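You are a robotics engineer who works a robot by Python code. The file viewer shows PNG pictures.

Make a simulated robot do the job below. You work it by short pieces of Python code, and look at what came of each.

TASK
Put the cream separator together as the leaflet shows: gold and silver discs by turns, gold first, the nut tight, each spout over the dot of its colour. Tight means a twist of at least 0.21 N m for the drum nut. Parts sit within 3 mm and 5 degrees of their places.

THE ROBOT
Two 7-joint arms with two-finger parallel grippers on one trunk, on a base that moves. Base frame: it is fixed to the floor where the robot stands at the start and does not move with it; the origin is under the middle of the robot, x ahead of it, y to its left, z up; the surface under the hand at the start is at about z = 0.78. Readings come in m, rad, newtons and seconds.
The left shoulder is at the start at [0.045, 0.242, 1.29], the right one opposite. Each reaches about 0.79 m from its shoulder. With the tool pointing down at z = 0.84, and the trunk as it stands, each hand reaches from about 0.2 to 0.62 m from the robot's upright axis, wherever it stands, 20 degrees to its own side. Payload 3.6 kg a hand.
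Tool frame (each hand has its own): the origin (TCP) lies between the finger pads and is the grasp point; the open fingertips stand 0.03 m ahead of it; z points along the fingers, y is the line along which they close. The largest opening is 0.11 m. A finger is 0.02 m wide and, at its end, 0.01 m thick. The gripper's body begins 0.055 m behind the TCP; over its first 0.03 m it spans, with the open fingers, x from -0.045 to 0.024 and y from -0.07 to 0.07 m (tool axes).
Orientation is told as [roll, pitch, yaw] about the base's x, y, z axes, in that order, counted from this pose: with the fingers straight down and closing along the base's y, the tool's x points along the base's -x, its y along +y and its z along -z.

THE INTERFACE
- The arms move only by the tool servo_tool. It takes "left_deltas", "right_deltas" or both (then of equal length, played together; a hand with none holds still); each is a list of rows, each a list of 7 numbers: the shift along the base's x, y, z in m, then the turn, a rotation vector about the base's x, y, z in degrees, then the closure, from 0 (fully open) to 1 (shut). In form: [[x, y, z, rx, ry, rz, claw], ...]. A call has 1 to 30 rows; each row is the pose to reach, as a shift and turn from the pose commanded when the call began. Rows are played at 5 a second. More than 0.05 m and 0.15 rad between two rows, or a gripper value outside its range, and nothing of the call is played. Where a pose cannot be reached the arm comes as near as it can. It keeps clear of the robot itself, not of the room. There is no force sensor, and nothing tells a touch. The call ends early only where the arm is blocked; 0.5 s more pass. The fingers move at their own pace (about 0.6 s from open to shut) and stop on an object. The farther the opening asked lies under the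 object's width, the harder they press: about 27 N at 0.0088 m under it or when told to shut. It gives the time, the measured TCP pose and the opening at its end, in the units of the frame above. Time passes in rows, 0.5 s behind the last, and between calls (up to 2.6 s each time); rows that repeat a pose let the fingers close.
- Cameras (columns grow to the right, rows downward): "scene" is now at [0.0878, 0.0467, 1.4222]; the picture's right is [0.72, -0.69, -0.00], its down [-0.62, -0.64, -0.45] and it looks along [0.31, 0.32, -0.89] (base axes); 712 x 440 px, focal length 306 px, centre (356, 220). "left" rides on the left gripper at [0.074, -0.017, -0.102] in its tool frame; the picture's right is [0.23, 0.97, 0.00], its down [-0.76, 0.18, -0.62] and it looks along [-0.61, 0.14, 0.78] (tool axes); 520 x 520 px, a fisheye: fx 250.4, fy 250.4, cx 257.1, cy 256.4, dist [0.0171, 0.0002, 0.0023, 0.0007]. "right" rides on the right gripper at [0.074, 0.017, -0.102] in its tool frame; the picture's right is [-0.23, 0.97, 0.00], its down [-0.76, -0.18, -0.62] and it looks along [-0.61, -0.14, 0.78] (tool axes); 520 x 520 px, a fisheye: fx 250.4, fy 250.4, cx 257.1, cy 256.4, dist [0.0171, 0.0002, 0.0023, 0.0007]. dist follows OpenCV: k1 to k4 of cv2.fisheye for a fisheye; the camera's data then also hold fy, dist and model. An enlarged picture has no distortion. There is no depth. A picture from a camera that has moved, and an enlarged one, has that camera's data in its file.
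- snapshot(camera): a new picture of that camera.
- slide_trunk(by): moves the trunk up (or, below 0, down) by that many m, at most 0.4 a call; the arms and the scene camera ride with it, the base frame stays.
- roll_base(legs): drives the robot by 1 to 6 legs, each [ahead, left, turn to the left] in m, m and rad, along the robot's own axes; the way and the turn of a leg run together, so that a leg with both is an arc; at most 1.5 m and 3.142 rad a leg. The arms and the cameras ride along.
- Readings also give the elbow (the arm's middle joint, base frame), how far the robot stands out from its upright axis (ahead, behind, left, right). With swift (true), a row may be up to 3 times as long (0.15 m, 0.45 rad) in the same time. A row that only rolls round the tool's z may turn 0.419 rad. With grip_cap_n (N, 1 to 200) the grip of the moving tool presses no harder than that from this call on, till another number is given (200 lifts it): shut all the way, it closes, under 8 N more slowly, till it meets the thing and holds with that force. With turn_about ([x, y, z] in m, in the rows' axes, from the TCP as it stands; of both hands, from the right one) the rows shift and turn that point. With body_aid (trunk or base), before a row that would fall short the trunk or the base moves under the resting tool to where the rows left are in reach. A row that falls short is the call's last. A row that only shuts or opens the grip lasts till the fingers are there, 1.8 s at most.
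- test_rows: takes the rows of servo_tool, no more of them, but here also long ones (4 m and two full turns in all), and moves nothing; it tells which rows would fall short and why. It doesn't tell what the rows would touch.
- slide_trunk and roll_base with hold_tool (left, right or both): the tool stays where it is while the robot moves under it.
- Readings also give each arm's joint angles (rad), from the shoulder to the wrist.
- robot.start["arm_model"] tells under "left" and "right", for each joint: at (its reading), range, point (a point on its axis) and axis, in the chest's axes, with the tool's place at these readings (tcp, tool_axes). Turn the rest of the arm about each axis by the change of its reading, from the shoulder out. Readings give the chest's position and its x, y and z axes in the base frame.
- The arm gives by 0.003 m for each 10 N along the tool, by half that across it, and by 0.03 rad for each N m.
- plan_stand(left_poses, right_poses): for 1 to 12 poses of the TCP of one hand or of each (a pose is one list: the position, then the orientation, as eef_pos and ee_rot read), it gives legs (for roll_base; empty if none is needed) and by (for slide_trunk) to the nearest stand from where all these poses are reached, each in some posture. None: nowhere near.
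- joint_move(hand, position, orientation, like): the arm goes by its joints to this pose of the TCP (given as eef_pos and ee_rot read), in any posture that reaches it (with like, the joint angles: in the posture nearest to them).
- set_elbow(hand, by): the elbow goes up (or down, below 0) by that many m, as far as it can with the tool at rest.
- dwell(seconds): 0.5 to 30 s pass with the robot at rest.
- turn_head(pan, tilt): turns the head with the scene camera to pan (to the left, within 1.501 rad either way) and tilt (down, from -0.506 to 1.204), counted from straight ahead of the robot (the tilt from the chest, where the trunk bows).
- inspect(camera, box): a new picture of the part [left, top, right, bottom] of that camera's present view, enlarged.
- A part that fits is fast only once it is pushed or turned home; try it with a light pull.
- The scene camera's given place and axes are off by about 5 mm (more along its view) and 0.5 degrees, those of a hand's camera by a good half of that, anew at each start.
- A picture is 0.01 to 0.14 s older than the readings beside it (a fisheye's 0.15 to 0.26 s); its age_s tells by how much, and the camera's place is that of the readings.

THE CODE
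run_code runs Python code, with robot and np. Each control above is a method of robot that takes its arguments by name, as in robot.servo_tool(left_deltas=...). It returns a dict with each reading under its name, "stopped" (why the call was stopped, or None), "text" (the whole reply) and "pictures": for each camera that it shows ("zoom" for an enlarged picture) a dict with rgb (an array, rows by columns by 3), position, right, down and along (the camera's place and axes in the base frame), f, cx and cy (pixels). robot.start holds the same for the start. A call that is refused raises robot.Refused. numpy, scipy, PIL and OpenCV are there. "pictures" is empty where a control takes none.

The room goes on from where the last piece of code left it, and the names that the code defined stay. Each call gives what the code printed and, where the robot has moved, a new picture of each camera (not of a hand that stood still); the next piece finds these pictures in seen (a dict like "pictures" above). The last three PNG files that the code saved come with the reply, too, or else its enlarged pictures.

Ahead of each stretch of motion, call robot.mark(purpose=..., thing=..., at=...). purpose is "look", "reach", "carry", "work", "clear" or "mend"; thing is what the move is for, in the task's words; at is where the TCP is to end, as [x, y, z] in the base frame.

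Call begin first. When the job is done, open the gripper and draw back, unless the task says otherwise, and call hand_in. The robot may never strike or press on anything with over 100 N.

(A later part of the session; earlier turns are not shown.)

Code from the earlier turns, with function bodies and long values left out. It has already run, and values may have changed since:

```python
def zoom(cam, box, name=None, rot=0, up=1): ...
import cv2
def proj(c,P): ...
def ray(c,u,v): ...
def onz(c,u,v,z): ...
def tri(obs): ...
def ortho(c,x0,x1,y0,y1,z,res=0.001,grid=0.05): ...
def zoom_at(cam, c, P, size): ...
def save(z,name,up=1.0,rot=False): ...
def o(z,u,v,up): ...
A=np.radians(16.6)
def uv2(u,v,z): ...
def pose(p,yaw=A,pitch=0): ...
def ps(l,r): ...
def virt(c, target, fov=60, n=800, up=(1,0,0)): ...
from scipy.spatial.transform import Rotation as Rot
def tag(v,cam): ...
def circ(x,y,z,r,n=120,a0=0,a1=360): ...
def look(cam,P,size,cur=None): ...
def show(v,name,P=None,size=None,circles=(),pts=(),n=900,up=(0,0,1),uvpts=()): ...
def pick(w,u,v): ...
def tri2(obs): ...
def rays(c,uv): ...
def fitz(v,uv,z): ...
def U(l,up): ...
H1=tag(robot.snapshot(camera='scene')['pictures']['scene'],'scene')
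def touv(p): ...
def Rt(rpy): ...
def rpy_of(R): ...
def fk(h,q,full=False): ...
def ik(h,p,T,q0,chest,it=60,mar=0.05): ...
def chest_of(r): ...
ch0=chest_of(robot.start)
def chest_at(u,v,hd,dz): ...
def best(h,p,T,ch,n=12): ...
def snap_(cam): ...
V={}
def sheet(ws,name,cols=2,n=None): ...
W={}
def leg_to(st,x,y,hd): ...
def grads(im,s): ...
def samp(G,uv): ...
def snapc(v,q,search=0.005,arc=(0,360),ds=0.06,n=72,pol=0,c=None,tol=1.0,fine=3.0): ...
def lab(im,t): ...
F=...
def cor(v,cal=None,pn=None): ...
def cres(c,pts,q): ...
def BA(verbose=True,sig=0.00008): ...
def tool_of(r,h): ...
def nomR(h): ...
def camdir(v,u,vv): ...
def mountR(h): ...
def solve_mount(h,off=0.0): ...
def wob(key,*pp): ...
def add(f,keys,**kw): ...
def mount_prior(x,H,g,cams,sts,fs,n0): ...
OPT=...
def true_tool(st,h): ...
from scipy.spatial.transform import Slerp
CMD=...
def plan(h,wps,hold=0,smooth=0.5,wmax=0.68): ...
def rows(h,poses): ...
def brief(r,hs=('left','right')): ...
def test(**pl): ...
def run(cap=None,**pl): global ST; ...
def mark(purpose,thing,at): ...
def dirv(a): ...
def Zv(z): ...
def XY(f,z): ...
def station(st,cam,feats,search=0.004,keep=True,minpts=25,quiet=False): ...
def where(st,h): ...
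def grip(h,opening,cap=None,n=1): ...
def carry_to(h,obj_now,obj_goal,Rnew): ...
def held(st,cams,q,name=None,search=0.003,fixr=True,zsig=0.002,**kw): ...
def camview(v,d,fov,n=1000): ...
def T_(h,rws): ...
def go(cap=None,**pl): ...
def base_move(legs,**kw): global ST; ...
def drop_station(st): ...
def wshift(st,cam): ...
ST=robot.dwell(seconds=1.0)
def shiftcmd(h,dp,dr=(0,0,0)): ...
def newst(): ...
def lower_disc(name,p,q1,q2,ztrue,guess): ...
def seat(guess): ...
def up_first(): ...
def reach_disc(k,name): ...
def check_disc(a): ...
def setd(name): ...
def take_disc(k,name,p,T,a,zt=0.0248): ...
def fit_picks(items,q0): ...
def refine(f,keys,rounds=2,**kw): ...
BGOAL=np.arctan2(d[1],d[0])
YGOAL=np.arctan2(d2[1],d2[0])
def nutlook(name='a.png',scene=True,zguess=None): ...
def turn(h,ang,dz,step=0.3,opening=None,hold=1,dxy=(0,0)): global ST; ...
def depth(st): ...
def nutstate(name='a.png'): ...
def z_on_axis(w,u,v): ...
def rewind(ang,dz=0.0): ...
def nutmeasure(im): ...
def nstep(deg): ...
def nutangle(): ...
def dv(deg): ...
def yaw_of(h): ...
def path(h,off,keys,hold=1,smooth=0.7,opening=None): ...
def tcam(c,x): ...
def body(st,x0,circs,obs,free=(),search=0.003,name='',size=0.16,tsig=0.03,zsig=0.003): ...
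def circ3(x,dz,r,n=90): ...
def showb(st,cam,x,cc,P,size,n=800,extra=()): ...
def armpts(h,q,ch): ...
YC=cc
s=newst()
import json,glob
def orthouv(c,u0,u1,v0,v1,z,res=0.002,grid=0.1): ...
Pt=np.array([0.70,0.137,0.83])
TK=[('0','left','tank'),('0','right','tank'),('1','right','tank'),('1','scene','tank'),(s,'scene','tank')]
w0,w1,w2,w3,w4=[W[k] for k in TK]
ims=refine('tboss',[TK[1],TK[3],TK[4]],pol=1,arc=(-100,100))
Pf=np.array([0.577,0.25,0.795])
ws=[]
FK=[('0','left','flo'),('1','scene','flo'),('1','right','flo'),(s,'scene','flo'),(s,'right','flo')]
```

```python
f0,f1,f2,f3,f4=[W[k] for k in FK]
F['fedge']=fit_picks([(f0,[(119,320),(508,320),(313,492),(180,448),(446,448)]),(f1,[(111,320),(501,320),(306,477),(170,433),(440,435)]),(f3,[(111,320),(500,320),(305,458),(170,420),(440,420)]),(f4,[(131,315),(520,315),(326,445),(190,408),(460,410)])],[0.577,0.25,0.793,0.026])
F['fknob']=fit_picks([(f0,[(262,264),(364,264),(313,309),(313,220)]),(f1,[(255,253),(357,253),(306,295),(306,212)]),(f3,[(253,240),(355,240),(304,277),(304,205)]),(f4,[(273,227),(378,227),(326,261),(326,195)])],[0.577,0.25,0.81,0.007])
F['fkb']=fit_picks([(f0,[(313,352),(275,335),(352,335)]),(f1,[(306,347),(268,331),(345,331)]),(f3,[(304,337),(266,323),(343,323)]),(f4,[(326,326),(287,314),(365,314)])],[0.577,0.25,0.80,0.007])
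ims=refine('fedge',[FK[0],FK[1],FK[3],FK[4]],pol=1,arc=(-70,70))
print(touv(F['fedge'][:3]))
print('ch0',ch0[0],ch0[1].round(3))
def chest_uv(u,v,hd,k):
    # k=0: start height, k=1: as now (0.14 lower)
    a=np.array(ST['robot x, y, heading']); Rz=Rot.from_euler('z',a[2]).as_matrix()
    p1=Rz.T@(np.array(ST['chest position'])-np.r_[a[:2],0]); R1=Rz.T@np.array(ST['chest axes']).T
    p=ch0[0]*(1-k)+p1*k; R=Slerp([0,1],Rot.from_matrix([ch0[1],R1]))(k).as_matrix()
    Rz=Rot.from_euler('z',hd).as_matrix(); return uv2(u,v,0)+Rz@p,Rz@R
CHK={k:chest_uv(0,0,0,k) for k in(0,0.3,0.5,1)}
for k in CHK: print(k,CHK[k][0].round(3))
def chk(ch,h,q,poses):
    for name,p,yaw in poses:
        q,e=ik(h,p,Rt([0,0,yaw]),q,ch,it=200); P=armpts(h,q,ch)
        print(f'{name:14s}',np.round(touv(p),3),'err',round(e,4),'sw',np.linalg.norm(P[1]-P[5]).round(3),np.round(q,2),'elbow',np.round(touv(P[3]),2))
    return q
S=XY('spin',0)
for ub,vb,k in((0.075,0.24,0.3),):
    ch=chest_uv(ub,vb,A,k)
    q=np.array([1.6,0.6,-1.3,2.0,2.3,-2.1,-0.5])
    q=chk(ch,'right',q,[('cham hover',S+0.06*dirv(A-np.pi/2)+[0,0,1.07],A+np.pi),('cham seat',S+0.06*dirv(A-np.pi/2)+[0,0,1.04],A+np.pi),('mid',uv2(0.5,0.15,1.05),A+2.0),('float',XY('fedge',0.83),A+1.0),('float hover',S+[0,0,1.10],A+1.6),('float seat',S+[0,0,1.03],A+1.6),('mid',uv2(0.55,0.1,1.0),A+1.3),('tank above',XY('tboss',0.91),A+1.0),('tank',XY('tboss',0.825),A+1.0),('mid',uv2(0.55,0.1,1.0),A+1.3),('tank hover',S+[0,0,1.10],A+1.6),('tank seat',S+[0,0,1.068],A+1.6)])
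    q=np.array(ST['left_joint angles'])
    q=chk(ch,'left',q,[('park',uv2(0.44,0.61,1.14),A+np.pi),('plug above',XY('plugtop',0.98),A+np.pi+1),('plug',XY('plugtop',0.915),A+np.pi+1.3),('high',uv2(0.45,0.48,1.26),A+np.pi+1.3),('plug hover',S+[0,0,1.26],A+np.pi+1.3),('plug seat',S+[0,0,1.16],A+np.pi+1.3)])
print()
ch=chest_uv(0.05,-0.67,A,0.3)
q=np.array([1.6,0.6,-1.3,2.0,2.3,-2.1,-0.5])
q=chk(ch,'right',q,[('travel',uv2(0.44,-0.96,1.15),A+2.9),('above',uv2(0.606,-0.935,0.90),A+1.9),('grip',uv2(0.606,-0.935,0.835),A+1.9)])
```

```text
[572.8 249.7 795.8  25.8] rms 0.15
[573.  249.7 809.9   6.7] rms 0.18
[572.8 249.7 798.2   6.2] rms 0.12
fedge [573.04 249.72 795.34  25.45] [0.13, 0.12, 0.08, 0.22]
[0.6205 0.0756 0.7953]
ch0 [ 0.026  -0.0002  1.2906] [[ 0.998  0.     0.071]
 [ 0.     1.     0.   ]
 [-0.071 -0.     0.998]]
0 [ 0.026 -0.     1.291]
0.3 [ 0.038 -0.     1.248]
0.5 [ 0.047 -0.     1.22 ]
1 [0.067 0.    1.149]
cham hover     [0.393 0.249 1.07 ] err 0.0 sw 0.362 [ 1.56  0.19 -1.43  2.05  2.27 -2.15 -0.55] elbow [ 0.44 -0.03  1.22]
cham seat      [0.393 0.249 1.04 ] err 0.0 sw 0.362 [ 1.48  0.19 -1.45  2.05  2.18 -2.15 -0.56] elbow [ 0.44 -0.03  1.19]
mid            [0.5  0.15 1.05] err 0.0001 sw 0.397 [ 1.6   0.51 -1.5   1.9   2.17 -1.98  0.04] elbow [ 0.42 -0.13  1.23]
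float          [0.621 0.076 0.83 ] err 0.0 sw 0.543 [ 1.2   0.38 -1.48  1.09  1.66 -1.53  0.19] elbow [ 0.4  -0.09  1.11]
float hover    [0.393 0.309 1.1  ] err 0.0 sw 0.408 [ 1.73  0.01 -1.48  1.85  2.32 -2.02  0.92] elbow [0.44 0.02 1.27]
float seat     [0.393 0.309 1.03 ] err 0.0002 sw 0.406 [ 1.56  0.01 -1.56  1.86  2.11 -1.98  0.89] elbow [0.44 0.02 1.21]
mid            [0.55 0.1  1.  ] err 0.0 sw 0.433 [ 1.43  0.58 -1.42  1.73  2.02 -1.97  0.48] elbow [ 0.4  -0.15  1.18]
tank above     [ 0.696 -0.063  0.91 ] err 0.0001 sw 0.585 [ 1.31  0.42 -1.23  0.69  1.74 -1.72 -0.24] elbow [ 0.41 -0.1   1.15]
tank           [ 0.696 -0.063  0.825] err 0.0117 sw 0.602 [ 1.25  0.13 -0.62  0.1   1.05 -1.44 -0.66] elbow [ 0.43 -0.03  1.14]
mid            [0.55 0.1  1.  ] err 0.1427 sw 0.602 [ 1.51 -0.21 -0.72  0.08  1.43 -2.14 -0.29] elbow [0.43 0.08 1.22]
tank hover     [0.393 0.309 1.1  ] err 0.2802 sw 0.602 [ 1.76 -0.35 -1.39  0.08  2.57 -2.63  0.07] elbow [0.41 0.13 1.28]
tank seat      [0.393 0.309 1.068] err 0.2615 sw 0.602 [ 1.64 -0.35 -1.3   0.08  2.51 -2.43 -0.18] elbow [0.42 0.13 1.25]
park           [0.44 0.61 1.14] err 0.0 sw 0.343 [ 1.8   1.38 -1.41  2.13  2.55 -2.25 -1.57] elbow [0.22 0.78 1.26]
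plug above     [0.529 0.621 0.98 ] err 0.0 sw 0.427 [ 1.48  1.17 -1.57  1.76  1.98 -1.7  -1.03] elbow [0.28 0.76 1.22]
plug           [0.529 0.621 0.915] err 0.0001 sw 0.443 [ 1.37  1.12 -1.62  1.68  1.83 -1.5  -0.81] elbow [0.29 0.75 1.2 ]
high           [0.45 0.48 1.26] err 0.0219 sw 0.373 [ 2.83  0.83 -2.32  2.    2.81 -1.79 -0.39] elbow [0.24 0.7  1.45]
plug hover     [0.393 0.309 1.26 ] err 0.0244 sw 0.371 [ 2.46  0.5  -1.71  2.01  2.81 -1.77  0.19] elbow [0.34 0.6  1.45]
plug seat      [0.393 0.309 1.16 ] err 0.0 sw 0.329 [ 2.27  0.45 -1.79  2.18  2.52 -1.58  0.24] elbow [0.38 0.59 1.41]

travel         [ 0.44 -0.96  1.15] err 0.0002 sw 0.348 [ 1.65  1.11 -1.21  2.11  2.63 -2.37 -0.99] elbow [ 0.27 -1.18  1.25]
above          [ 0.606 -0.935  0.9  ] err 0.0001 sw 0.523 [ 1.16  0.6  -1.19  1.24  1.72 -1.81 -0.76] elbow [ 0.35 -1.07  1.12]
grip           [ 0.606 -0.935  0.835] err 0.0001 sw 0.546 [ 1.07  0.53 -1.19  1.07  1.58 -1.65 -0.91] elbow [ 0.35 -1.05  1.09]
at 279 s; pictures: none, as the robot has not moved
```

```python
p0=CMD['right'][0].copy()
trav=uv2(0.39,-0.02,1.07)
pl=[[p0,CMD['right'][1],0.022]]
old=CMD['right'][2]; CMD['right'][2]=0.022
pl+=path('right',np.zeros(3),[(0.5,p0+[0,0,0.045],0.0),(1.7,uv2(0.45,0.12,1.065),-0.82),(3.0,trav,-1.72,0.03)],smooth=0.5,hold=0)
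CMD['right'][2]=old
mark('clear','yellow spout',trav)
go(right=pl)
mark('reach','float chamber',uv2(0.606,-0.935,0.835))
b={h:np.array(ST[h+'_eef_pos']) for h in CMD}
ST=robot.slide_trunk(by=0.10); print(ST['text'])
for h in CMD: print(h,np.array(ST[h+'_eef_pos'])-b[h]); CMD[h][0]=CMD[h][0]+[0,0,0.10]
brief(ST)
```

```text
rows 18 max step 0.0308 max turn 0.134
19 rows: every row is in reach
stopped: None t 284.0 chest [-0.0109, 0.2808, 1.1492]
right err mm [ 1.   0.2 -1.4] mrad [ 2.1 -0.6  7.3] w 0.0295 q [2.089, 1.192, -1.546, 2.197, 2.651, -2.204, -1.215] elbow [0.2823, -0.1722, 1.1926]
time_s: 285.8
left_eef_pos: [0.1725, 0.7192, 1.1385]
left_ee_rot: [0.0, -0.006, -2.851]
left_width: 0.0466
left_joint angles: [1.503, 1.342, -1.084, 2.108, 2.611, -2.386, -1.464]
left_elbow: [-0.0863, 0.8245, 1.2399]
right_eef_pos: [0.3805, 0.0924, 1.1662]
right_ee_rot: [0.0, -0.001, -2.961]
right_width: 0.0295
right_joint angles: [1.869, 1.124, -1.415, 2.084, 2.651, -2.29, -1.201]
right_elbow: [0.2733, -0.166, 1.2797]
trunk travel left (down, up): [-0.362, 0.401]
robot x, y, heading: [-0.0755, 0.2616, 0.291]
stands out: [0.487, 0.305, 0.61, 0.579]
chest position: [-0.0393, 0.2722, 1.2458]
chest axes: [[0.9531, 0.2853, -0.101], [-0.2867, 0.958, 0.0], [0.0967, 0.029, 0.9949]]
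head pan, tilt: [0.0, 0.949]
left [ 0.0011 -0.0006  0.0986]
right [ 0.     -0.0001  0.0976]
stopped: None t 285.8 chest [-0.0393, 0.2722, 1.2458]
left err mm [ 0.8  0.2 -1.5] mrad [-1.7  5.7  0.9] w 0.0466 q [1.503, 1.342, -1.084, 2.108, 2.611, -2.386, -1.464] elbow [-0.0863, 0.8245, 1.2399]
right err mm [ 1.   0.1 -3.8] mrad [-0.2  1.   7.3] w 0.0295 q [1.869, 1.124, -1.415, 2.084, 2.651, -2.29, -1.201] elbow [0.2733, -0.166, 1.2797]
at 286 s; pictures: scene, right, left
```

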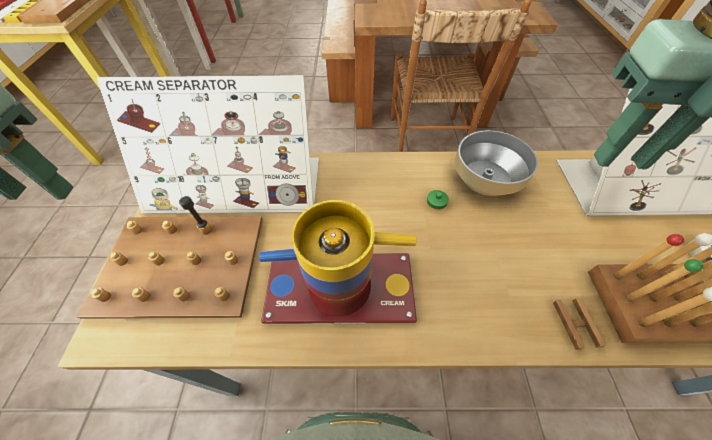

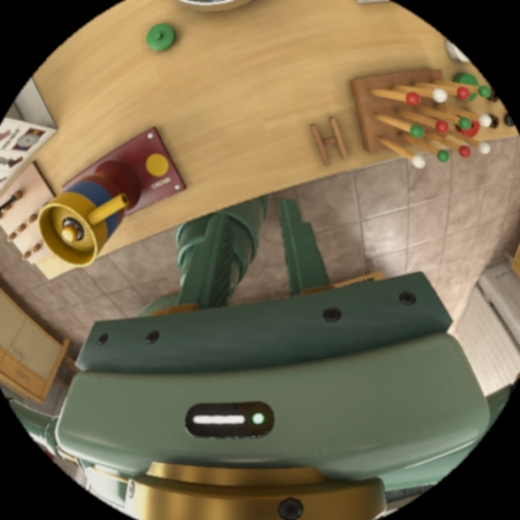

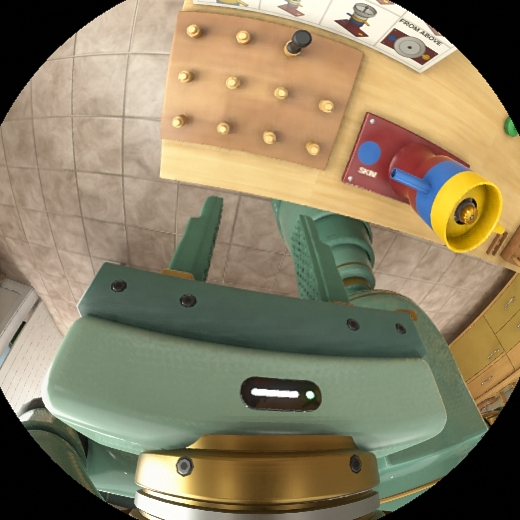

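```python
Ppost=uv2(0.485,-0.80,1.0)
H1['cam']='scene'
w=show(H1,'a.png',Ppost,0.6,n=900,pts=[uv2(0.485,-0.80,z) for z in np.arange(0.8,1.31,0.1)])
for f in sorted(glob.glob('pics/03*_zoom.json')):
    j=json.load(open(f)); print(f,j['position'],j['along'],j['f'])
s=newst()
ims=station(s,'scene',['spin','ydot','bdot',('trim',dict(pol=1,arc=(-80,80))),('fedge',dict(pol=1,arc=(-70,70)))],keep=False)
ims+=station(s,'right',['spin','ydot',('fedge',dict(pol=1,arc=(-70,70)))],keep=False)
ims+=station(s,'left',['bdot','spin'],keep=False)
where(s,'right');where(s,'left')
obsY=[('scene','hole',dict(pol=-1)),('right','bot',dict(arc=(-50,50),pol=1)),('scene','bot',dict(arc=(-45,45),pol=1)),('scene','rim',dict(arc=(-60,60),pol=1)),('left','bot',dict(arc=(-70,70),pol=1))]
x,_,im2=body(s,XY('spin',0.991),YC,obsY,name='yellow seated',search=0.0015)
XYS=x.copy(); F['yseat']=np.r_[x[:3],0.0628]; F['ybot']=np.r_[x[:2],x[2]-0.03988,0.0628]
ws=[]
for ang,z_,cam in((BGOAL,0.9153,'left'),(BGOAL,0.9153,'scene'),(YGOAL,0.9636,'right'),(YGOAL,0.9636,'scene')):
    P=XY('spin',z_)+0.1285*dirv(ang); v=look(cam,P,0.05,V[s,cam,'all']); v['st']=(s,cam); ws.append(show(v,None,P,0.05,n=400,pts=[P]))
sheet(ws,'b.png',cols=4)
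```

```text
pics/030_zoom.json [0.2733, 0.0642, 1.2958] [0.6076, -0.1416, -0.7816] 581.0
pics/031_zoom.json [0.2733, 0.0642, 1.2958] [0.6076, -0.1416, -0.7816] 1574.1
pics/035_zoom.json [0.1101, -0.0619, 1.4622] [0.6025, -0.5617, -0.567] 1792.8
pics/036_zoom.json [0.1101, -0.0619, 1.4622] [0.6025, -0.5617, -0.567] 960.5
pics/038_zoom.json [0.2867, 0.3719, 1.3426] [0.6079, 0.1423, -0.7812] 877.2
pics/039_zoom.json [0.2867, 0.3719, 1.3426] [0.6079, 0.1423, -0.7812] 1939.8
91 scene dpose [ 0.1  -0.37 -0.01 -0.61 -0.14 -0.27] {'spin': (72, 0.03), 'ydot': (72, 0.06), 'bdot': (72, 0.05), 'trim': (72, 0.12), 'fedge': (68, 0.13)}
91 right dpose [ 0.76  1.68  1.68 -1.41 -0.14  0.1 ] {'spin': (72, 0.06), 'ydot': (72, 0.07), 'fedge': (68, 0.14)}
91 left dpose [-0.23  0.9  -1.2   6.52 -0.26  4.11] {'bdot': (72, 0.06), 'spin': (72, 0.04)}
right true-cmd mm [ 0.08  0.48 -1.67] mrad [0.3 1.7 7. ]
left true-cmd mm [-0.13  0.23  0.63] mrad [-1.5 -1.9 -3.4]
yellow seated xyz [288.98 407.87 990.47] off axis [ 0.48 -0.3 ] tilt mrad [1.1 0.5] sd [0.04 0.05 0.06 2.21 2.01]
   {'rim': [0.0, 62.8], 'rimin': [0.0, 59.4], 'hole': [-24.81, 24.88], 'bot': [-39.88, 62.8]} [('scene', 'hole', 68, 0.06), ('right', 'bot', 59, 0.09), ('scene', 'bot', 72, 0.07), ('scene', 'rim', 65, 0.09), ('left', 'bot', 72, 0.1)]
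at 286 s; pictures: a.png, b.png
```

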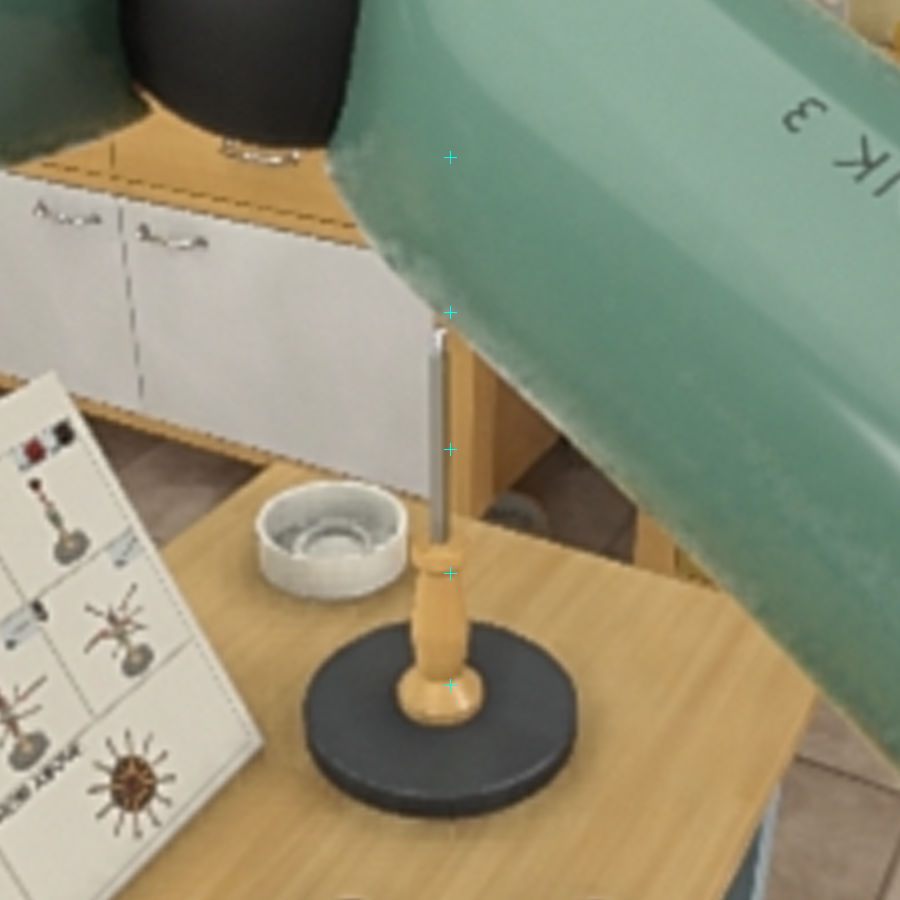

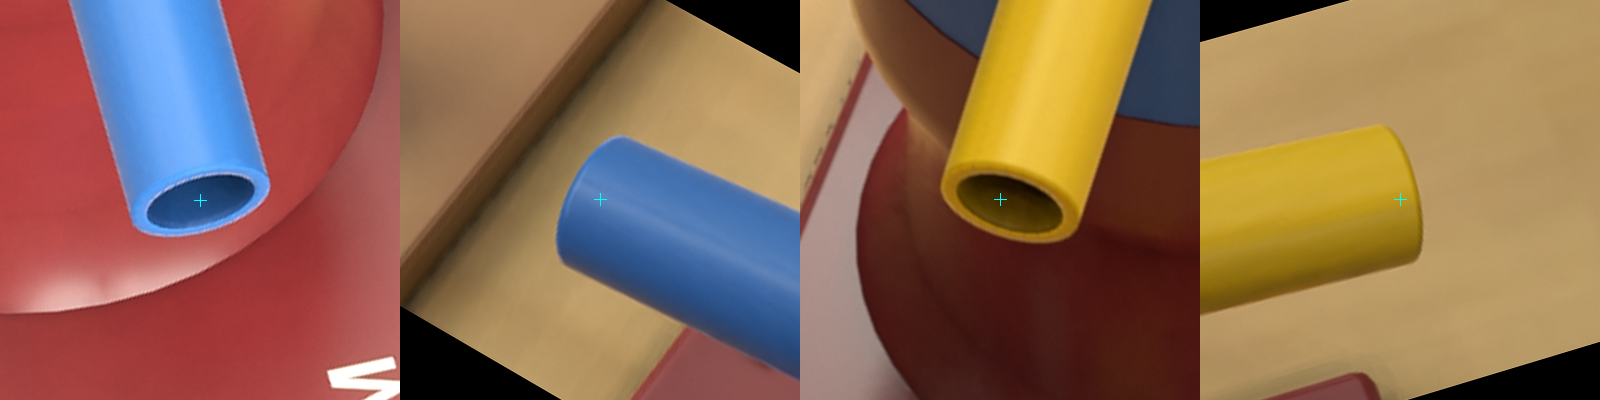

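```python
tgt=uv2(0.05,-0.655,0)
leg=leg_to(ST,tgt[0],tgt[1],A); print(leg)
mark('reach','float chamber',uv2(0.606,-0.935,0.835))
base_move([leg])
print(ST['text'])
print(touv(np.r_[ST['robot x, y, heading'][:2],0]))
```

```text
[0.04702597894270419, -0.9272968957442427, -0.0012753441689412615]
stopped None [-0.0755  0.2616  0.291 ] -> [ 0.2371 -0.6031  0.293 ]
stopped: None t 291.2 chest [0.2699, -0.5948, 1.2454]
left err mm [-4.1 -2.8 -0.5] mrad [-2.7  5.5  0.9] w 0.0466 q [1.503, 1.342, -1.084, 2.11, 2.611, -2.386, -1.463] elbow [0.2241, -0.043, 1.244]
right err mm [-1.6 -2.4 -3.3] mrad [ 1.2 -0.8  6.3] w 0.0295 q [1.871, 1.126, -1.415, 2.084, 2.651, -2.29, -1.201] elbow [0.5855, -1.0304, 1.2815]
time_s: 291.2
left_eef_pos: [0.4793, -0.148, 1.1395]
left_ee_rot: [0.001, -0.006, -2.849]
left_width: 0.0466
left_joint angles: [1.503, 1.342, -1.084, 2.11, 2.611, -2.386, -1.463]
left_elbow: [0.2241, -0.043, 1.244]
right_eef_pos: [0.6908, -0.7739, 1.1667]
right_ee_rot: [-0.001, 0.001, -2.96]
right_width: 0.0295
right_joint angles: [1.871, 1.126, -1.415, 2.084, 2.651, -2.29, -1.201]
right_elbow: [0.5855, -1.0304, 1.2815]
trunk travel left (down, up): [-0.359, 0.404]
robot x, y, heading: [0.2371, -0.6031, 0.293]
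stands out: [0.485, 0.301, 0.609, 0.579]
chest position: [0.2699, -0.5948, 1.2454]
chest axes: [[0.9521, 0.2891, -0.0995], [-0.2905, 0.9569, 0.0005], [0.0954, 0.0285, 0.995]]
head pan, tilt: [0.0, 0.949]
[ 0.0549 -0.6457  0.    ]
at 291 s; pictures: scene, right, left
```

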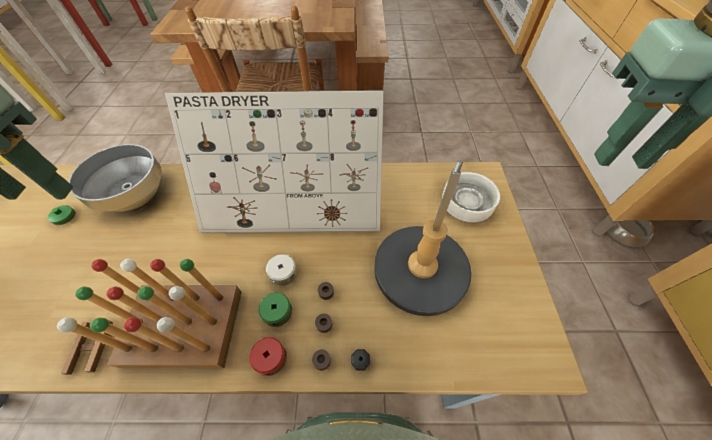

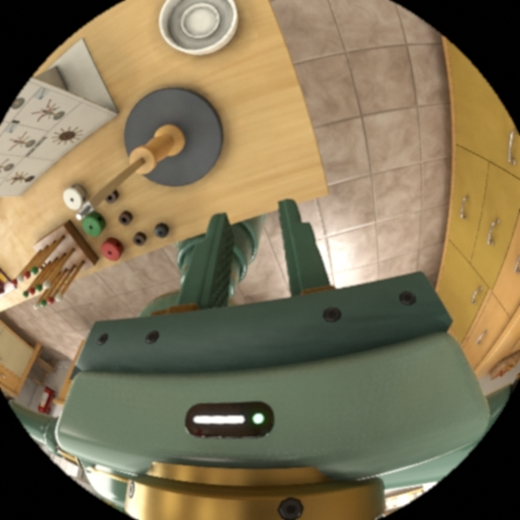

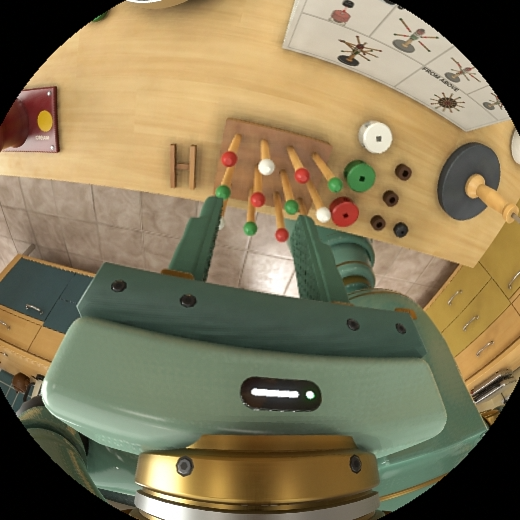

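```python
ST=robot.dwell(seconds=0.8); brief(ST); print(ST['robot x, y, heading'])
s=newst()
for cam in('scene','right'):
    cur=snap_(cam); cur['st']=(s,cam); V[s,cam,'all']=cur
Pc=tri2([(V[s,'scene','all'],472,191),(V[s,'right','all'],199,17)]); print(Pc,touv(Pc[0]))
Pp=tri2([(V[s,'scene','all'],459,163),(V[s,'right','all'],80,214)]); print('post',Pp,touv(Pp[0]))
Pc=Pc[0]; ws=[]
for cam in('scene','right'):
    v=look(cam,Pc,0.17,V[s,cam,'all']); v['st']=(s,cam); V[s,cam,'cham']=v; ws.append(show(v,None,Pc,0.16,n=900))
sheet(ws,'a.png')
```

```text
stopped: None t 292.0 chest [0.2681, -0.5936, 1.2448]
left err mm [-4.9  0.2 -0.4] mrad [-2.7  5.5  0.9] w 0.0466 q [1.503, 1.342, -1.084, 2.11, 2.611, -2.384, -1.463] elbow [0.2221, -0.043, 1.2429]
right err mm [-2.  -1.2 -0.9] mrad [-1.2  0.8  6.3] w 0.0295 q [1.871, 1.124, -1.415, 2.084, 2.651, -2.29, -1.199] elbow [0.5861, -1.0315, 1.2807]
[0.2371, -0.6029, 0.293]
(array([ 0.9002, -0.6889,  0.8228]), [0.0023670210176570915, 0.002367021017656996]) [ 0.6659 -0.9173  0.8228]
post (array([ 0.685 , -0.609 ,  1.0948]), [0.00015798502315926666, 0.00015798502315917567]) [ 0.4824 -0.7793  1.0948]
at 292 s; pictures: scene, a.png
```

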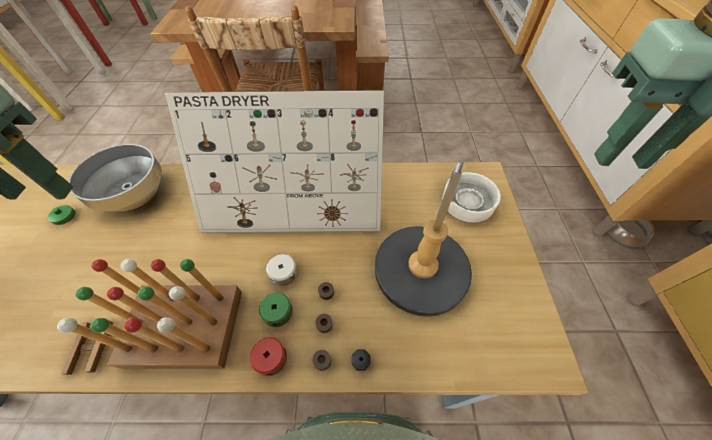

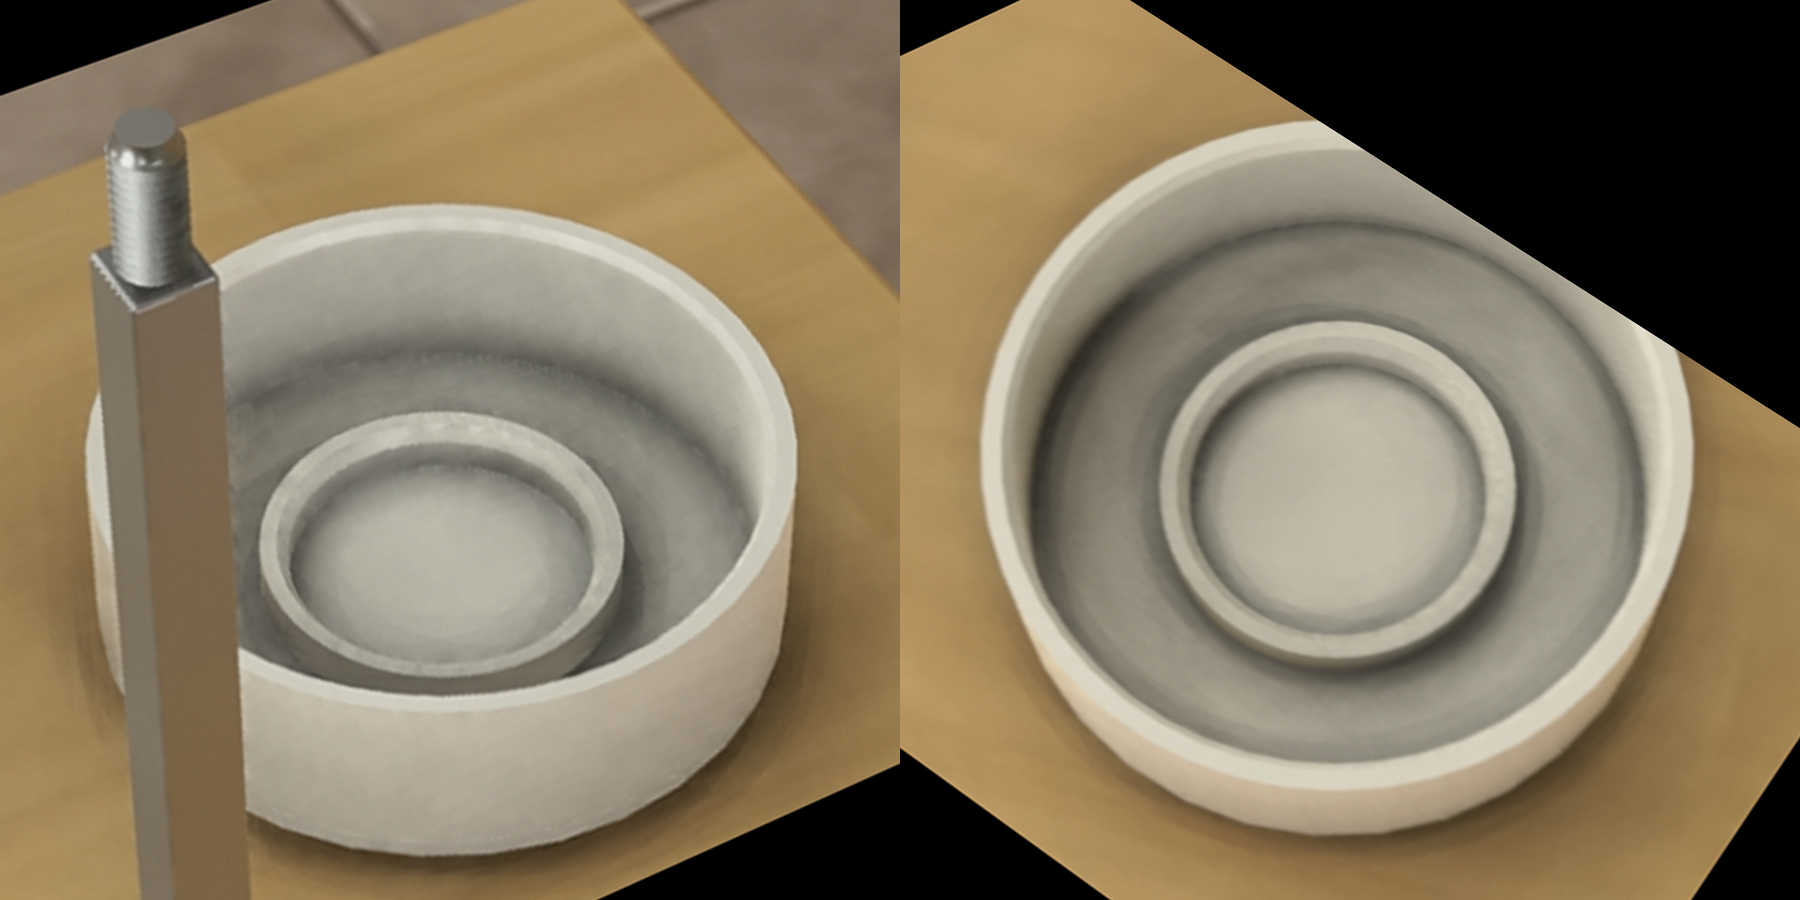

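```python
a,b=ws
q1=fit_picks([(a,[(86,455),(797,455),(440,204),(440,711),(260,675),(700,638),(700,278)]),(b,[(80,455),(793,455),(437,789),(190,695),(685,695),(190,218)])],[*Pc[:2],0.825,0.063])
q2=fit_picks([(a,[(260,545),(624,545),(440,410),(440,678)]),(b,[(260,488),(616,488),(438,320),(438,658)])],[*Pc[:2],0.80,0.033])
q3=fit_picks([(a,[(440,856),(260,818),(620,820),(740,718)]),(b,[(437,835),(250,775),(625,775)])],[*Pc[:2],0.787,0.063])
CC={'rim':(0,0.0628),'rimin':(0,0.0594),'ring':(q2[2]-q1[2],q2[3]),'bot':(q3[2]-q1[2],0.0628)}
obsC=[('scene','rim',dict(arc=(60,220),pol=1)),('right','rim',dict(arc=(180,290),pol=1)),('scene','ring',dict(pol=1)),('right','ring',dict(pol=1)),('scene','bot',dict(arc=(-25,60),pol=1)),('right','bot',dict(arc=(-45,45),pol=1)),('scene','rimin',dict(arc=(-30,50),pol=-1))]
x,cc,ims=body(s,q1[:3],CC,obsC,free=[('bot',0),('ring',0),('ring',1)],name='chamber',search=0.0015,tsig=0.0005)
sheet(ims,'a.png',cols=4); print(touv(x[:3]))
```

```text
[ 899.3 -687.1  825.9   62.8] rms 0.46
[ 899.5 -687.   800.7   33.1] rms 0.29
[ 898.6 -687.1  785.9   61. ] rms 0.2
chamber xyz [ 899.45 -686.72  825.99] off axis [  610.94 -1094.89] tilt mrad [ 0.3 -0.3] sd [0.07 0.04 0.1  0.63 0.58 0.13 0.14 0.05]
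   {'rim': [0.0, 62.8], 'rimin': [0.0, 59.4], 'ring': [-25.16, 32.96], 'bot': [-38.28, 62.8]} [('scene', 'rim', 70, 0.32), ('right', 'rim', 66, 0.2), ('scene', 'ring', 72, 0.28), ('right', 'ring', 72, 0.17), ('scene', 'bot', 72, 0.2), ('right', 'bot', 72, 0.28), ('scene', 'rimin', 72, 0.14)]
[ 0.6658 -0.9151  0.826 ]
at 292 s; pictures: a.png
```

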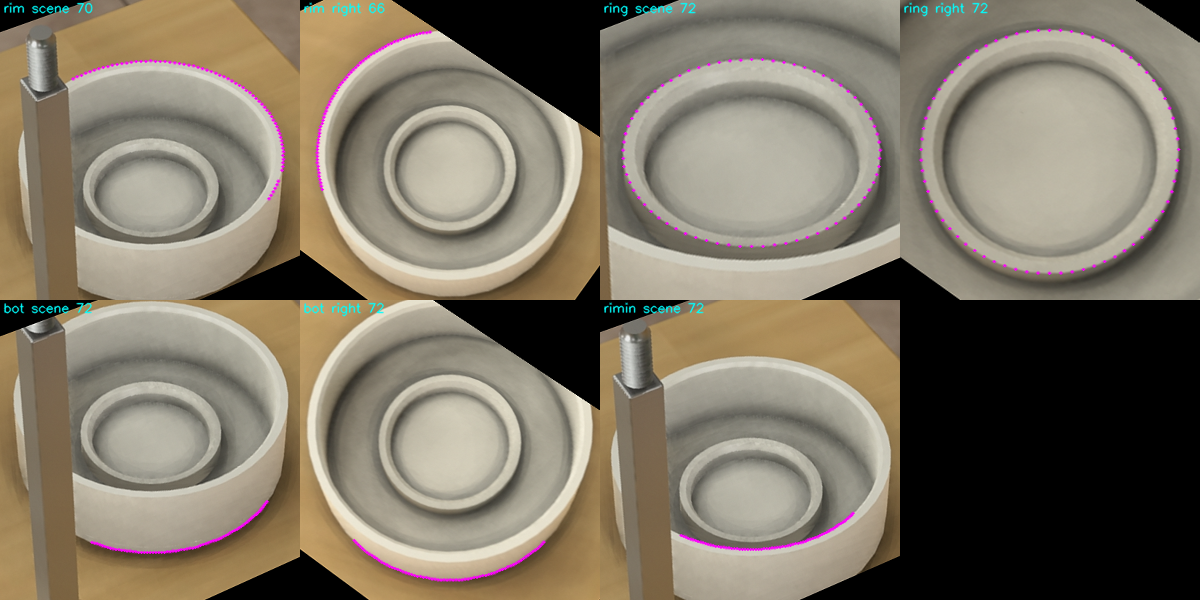

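```python
CC=cc; XC=x.copy(); F['crim']=np.r_[x[:3],0.0628]; F['cring']=np.r_[x[:2],x[2]+cc['ring'][0],cc['ring'][1]]; OPT['cring']=dict(pol=1)
shiftcmd('right',(-3,-1,1)); shiftcmd('left',(-4,0,0))
ph=A+np.radians(228); G=XY('crim',0.8365)+0.0598*dirv(ph)
dpsi=(ph-np.pi/2-yaw_of('right')+np.pi)%(2*np.pi)-np.pi; print(np.degrees(dpsi),touv(G))
pl=path('right',np.zeros(3),[(1.7,G+[0,0,0.06],dpsi,0.028),(2.4,G,dpsi)],smooth=0.5,hold=1)
ch=(np.array(ST['chest position']),np.array(ST['chest axes']).T); q=np.array(ST['right_joint angles'])
for x_ in pl[::3]+pl[-1:]:
    q,e=ik('right',x_[0],x_[1],q,ch); P=armpts('right',q,ch)
    print(np.round(touv(x_[0]),3),'elbow',np.round(touv(P[3]),3),np.round(q,2),round(e,4))
mark('reach','float chamber',G)
go(right=pl)
s=newst()
ims=station(s,'right',[('crim',dict(pol=1,arc=(60,200))),'cring'],keep=False,search=0.005)
p,T=where(s,'right')
d=p-XY('crim',0); print('radius of TCP',np.hypot(*d[:2]),'angle',np.degrees(np.arctan2(d[1],d[0]))%360,'yaw',np.degrees(rpy_of(T)[2]),'z',p[2])
sheet(ims,'a.png',cols=2)
```

```text
-35.44213780343988 [ 0.6258 -0.9595  0.8365]
rows 15 max step 0.0375 max turn 0.07
[ 0.444 -0.938  1.165] elbow [ 0.268 -1.154  1.279] [ 1.86  1.12 -1.42  2.07  2.64 -2.29 -1.19] 0.0001
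[ 0.498 -0.944  1.086] elbow [ 0.29  -1.142  1.238] [ 1.62  1.05 -1.4   1.91  2.3  -2.1  -1.25] 0.0
[ 0.561 -0.952  0.993] elbow [ 0.32  -1.112  1.191] [ 1.4   0.9  -1.38  1.59  2.01 -1.89 -1.33] 0.0
[ 0.618 -0.959  0.904] elbow [ 0.352 -1.059  1.147] [ 1.27  0.68 -1.35  1.14  1.82 -1.69 -1.46] 0.0
[ 0.626 -0.959  0.85 ] elbow [ 0.358 -1.033  1.122] [ 1.2   0.58 -1.34  0.95  1.73 -1.56 -1.58] 0.0002
[ 0.626 -0.959  0.836] elbow [ 0.359 -1.026  1.117] [ 1.18  0.55 -1.34  0.9   1.71 -1.53 -1.62] 0.0
[ 0.626 -0.959  0.836] elbow [ 0.359 -1.026  1.117] [ 1.18  0.55 -1.34  0.9   1.71 -1.53 -1.62] 0.0
16 rows: every row is in reach
stopped: None t 295.4 chest [0.2682, -0.5935, 1.2448]
right err mm [ 2.1  0.6 -2.9] mrad [-3.1 -1.9  9.7] w 0.0285 q [1.173, 0.55, -1.34, 0.892, 1.702, -1.522, -1.628] elbow [0.6341, -0.8771, 1.1162]
93 right dpose [-0.02  1.37 -0.5  -0.7  -0.23 -0.28] {'crim': (66, 0.1), 'cring': (50, 0.05)}
right true-cmd mm [ 1.39  1.29 -0.91] mrad [-3.7 -0.7  7.9]
radius of TCP 0.05804604393098432 angle 245.29481282341737 yaw 155.05460245375 z 0.835587189226331
at 295 s; pictures: scene, right, a.png
```

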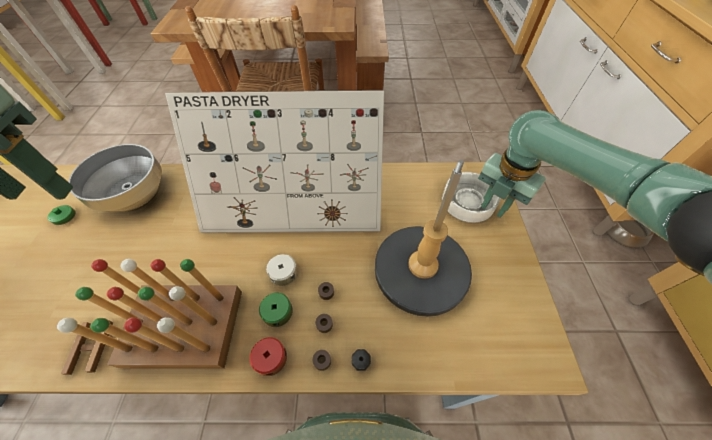

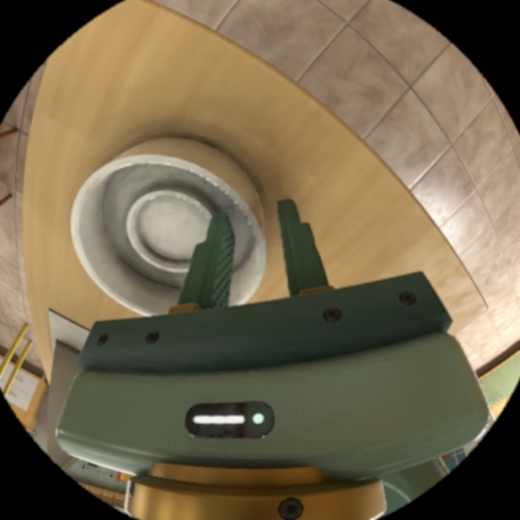

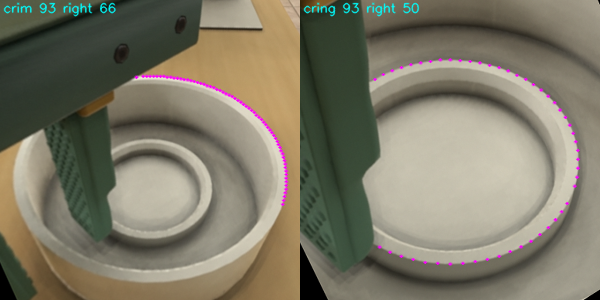

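```python
grip('right',0.0)
ws=[]
for key,ub,vb in[(('91','right','all'),0.002,0.272),(('91','left','all'),0.002,0.272),(('92','right','all'),0.055,-0.646)]:
    c=cor(V[key]); P=uv2(ub+0.05,vb,0.7); w=virt(c,P,40,640,(0,0,1)); im=w['rgb'].copy()
    for r_,z_,col in((0.12,0.78,(255,0,255)),(0.12,0.70,(0,255,255)),(0.15,0.55,(255,255,0))):
        for u in proj(w,circ(*uv2(ub,vb,z_),r_,n=60)):
            cv2.circle(im,(int(u[0]),int(u[1])),2,col,-1)
    ws.append(im)
sheet(ws,'a.png',cols=3)
```

```text
stopped: None t 296.0 chest [0.2682, -0.5934, 1.2448]
right err mm [ 2.5  0.4 -3.4] mrad [ 4.4  2.4 10.7] w 0.0052 q [1.171, 0.548, -1.335, 0.883, 1.707, -1.52, -1.641] elbow [0.64, -0.8775, 1.1165]
at 296 s; pictures: scene, right, a.png
```

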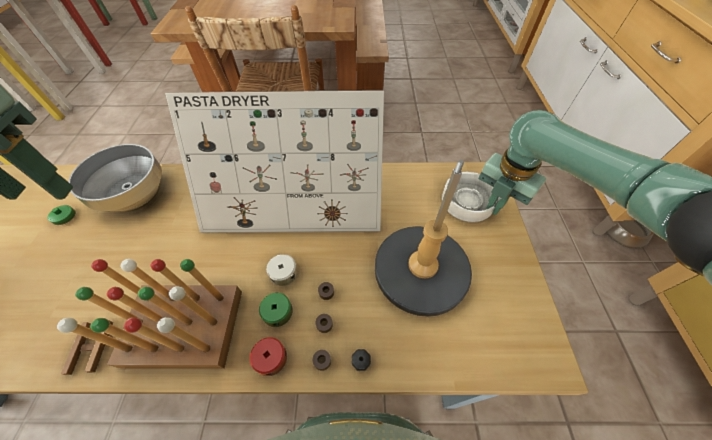

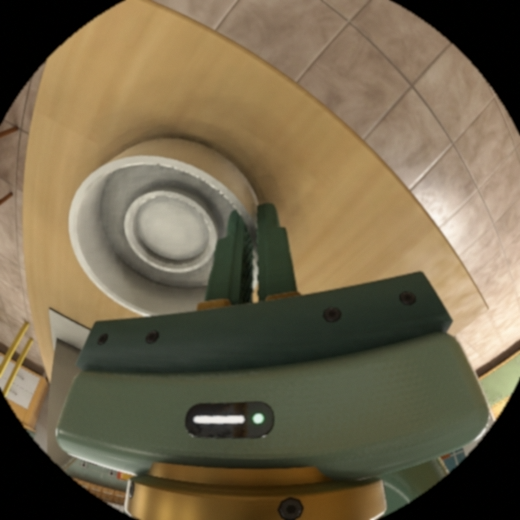

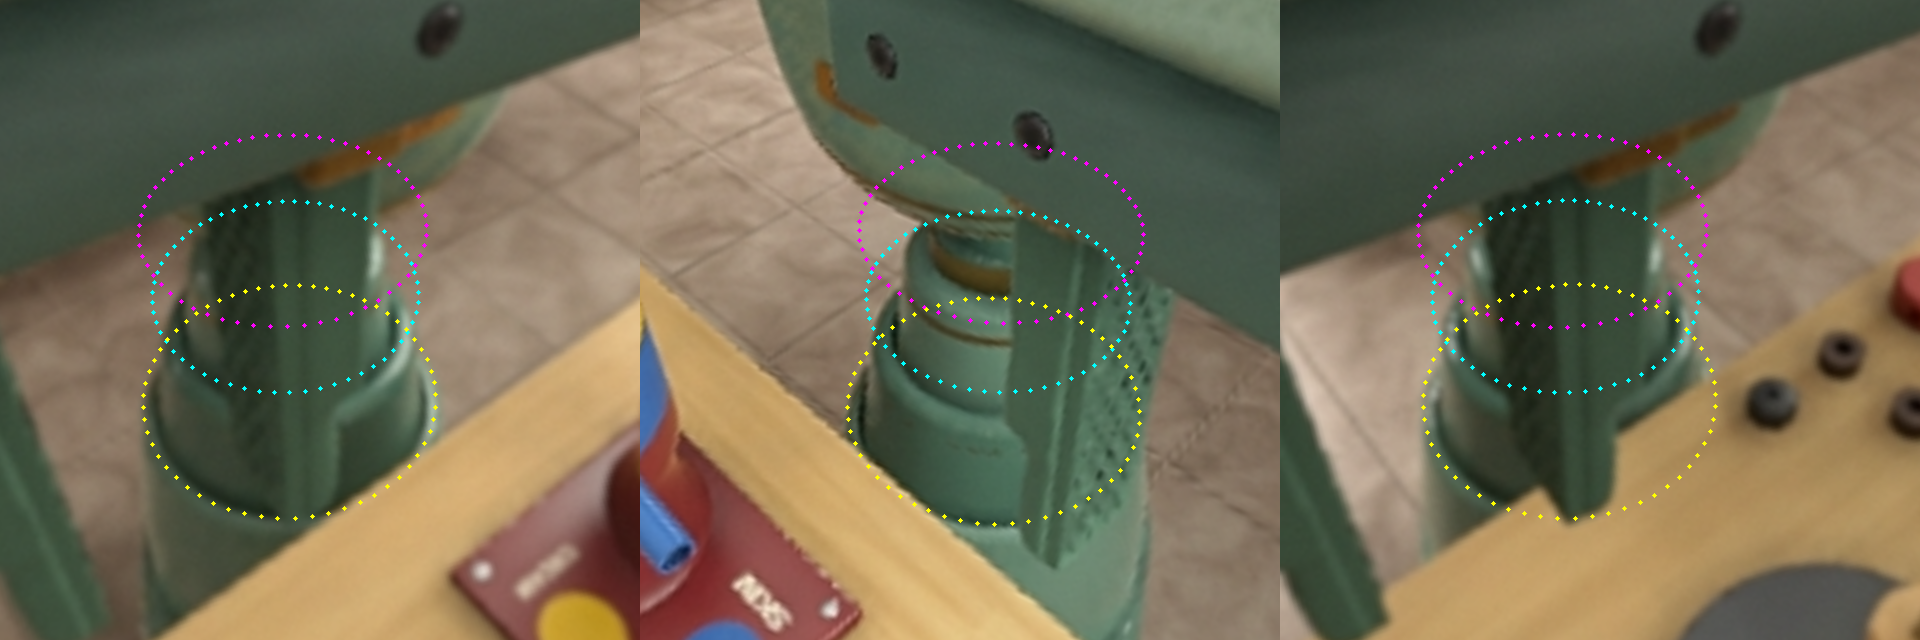

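```python
offC=np.array([0.0,-0.0595,0.0095+0.0455])
p0=CMD['right'][0].copy(); trav=uv2(0.45,-0.965,1.19)
pl=path('right',np.zeros(3),[(0.6,p0+[0,0,0.055],0.0),(2.3,trav,0.0)],smooth=0.6,hold=0)
mark('carry','float chamber',XY('spin',1.04)+0.06*dirv(A-np.pi/2))
go(right=pl)
```

```text
rows 15 max step 0.0391 max turn 0.0
15 rows: every row is in reach
stopped: None t 299.4 chest [0.2682, -0.5936, 1.245]
right err mm [ 1.4  0.3 -2.9] mrad [-2.7  1.3 10.7] w 0.0052 q [1.953, 1.155, -1.464, 1.995, 2.712, -2.356, -0.651] elbow [0.5765, -1.0403, 1.2884]
at 299 s; pictures: scene, right
```

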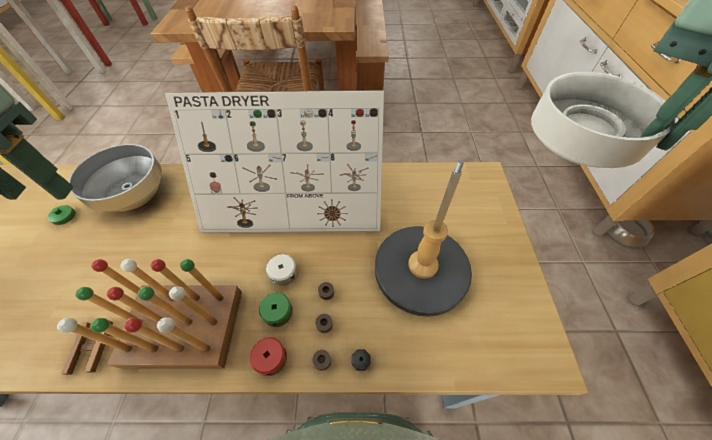

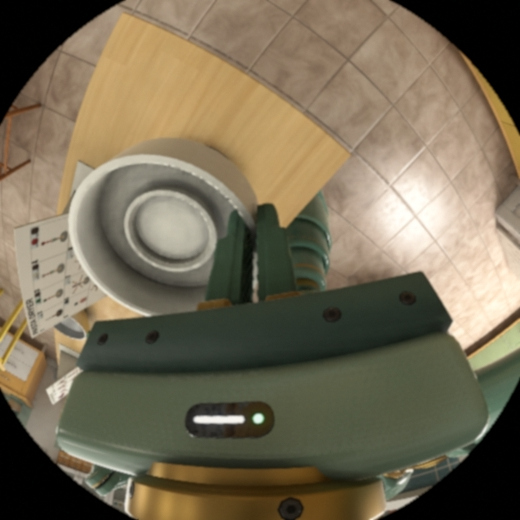

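```python
tgt=uv2(0.088,0.23,0)
leg=leg_to(ST,tgt[0],tgt[1],A); print(leg)
base_move([leg])
ST=robot.dwell(seconds=0.8); brief(ST)
print(touv(np.r_[ST['robot x, y, heading'][:2],0]),ST['robot x, y, heading'])
```

```text
[0.03455278745677195, 0.8754258023780392, -0.0032753441689412632]
stopped None [ 0.237  -0.6029  0.293 ] -> [0.0169 0.2326 0.304 ]
stopped: None t 305.1 chest [0.0479, 0.2454, 1.2454]
left err mm [-1.2  1.5 -0.8] mrad [-1.5  4.8  1.9] w 0.0466 q [1.503, 1.342, -1.084, 2.11, 2.611, -2.384, -1.464] elbow [0.0, 0.7965, 1.2422]
right err mm [-1.7  1.8 -4. ] mrad [-0.9  0.4  5.7] w 0.0052 q [1.951, 1.155, -1.463, 1.995, 2.712, -2.354, -0.653] elbow [0.3605, -0.1974, 1.2905]
stopped: None t 305.9 chest [0.0477, 0.2464, 1.2452]
left err mm [ 0.4  1.3 -0.6] mrad [-0.5  5.1  1.9] w 0.0466 q [1.503, 1.342, -1.084, 2.11, 2.611, -2.384, -1.464] elbow [0.0, 0.7965, 1.2422]
right err mm [-0.4  1.5 -4.5] mrad [-0.9  0.4  5.7] w 0.0052 q [1.951, 1.155, -1.463, 1.995, 2.71, -2.354, -0.653] elbow [0.3605, -0.1974, 1.2905]
[0.0826 0.218  0.    ] [0.0169, 0.2325, 0.304]
at 306 s; pictures: scene, right, left
```

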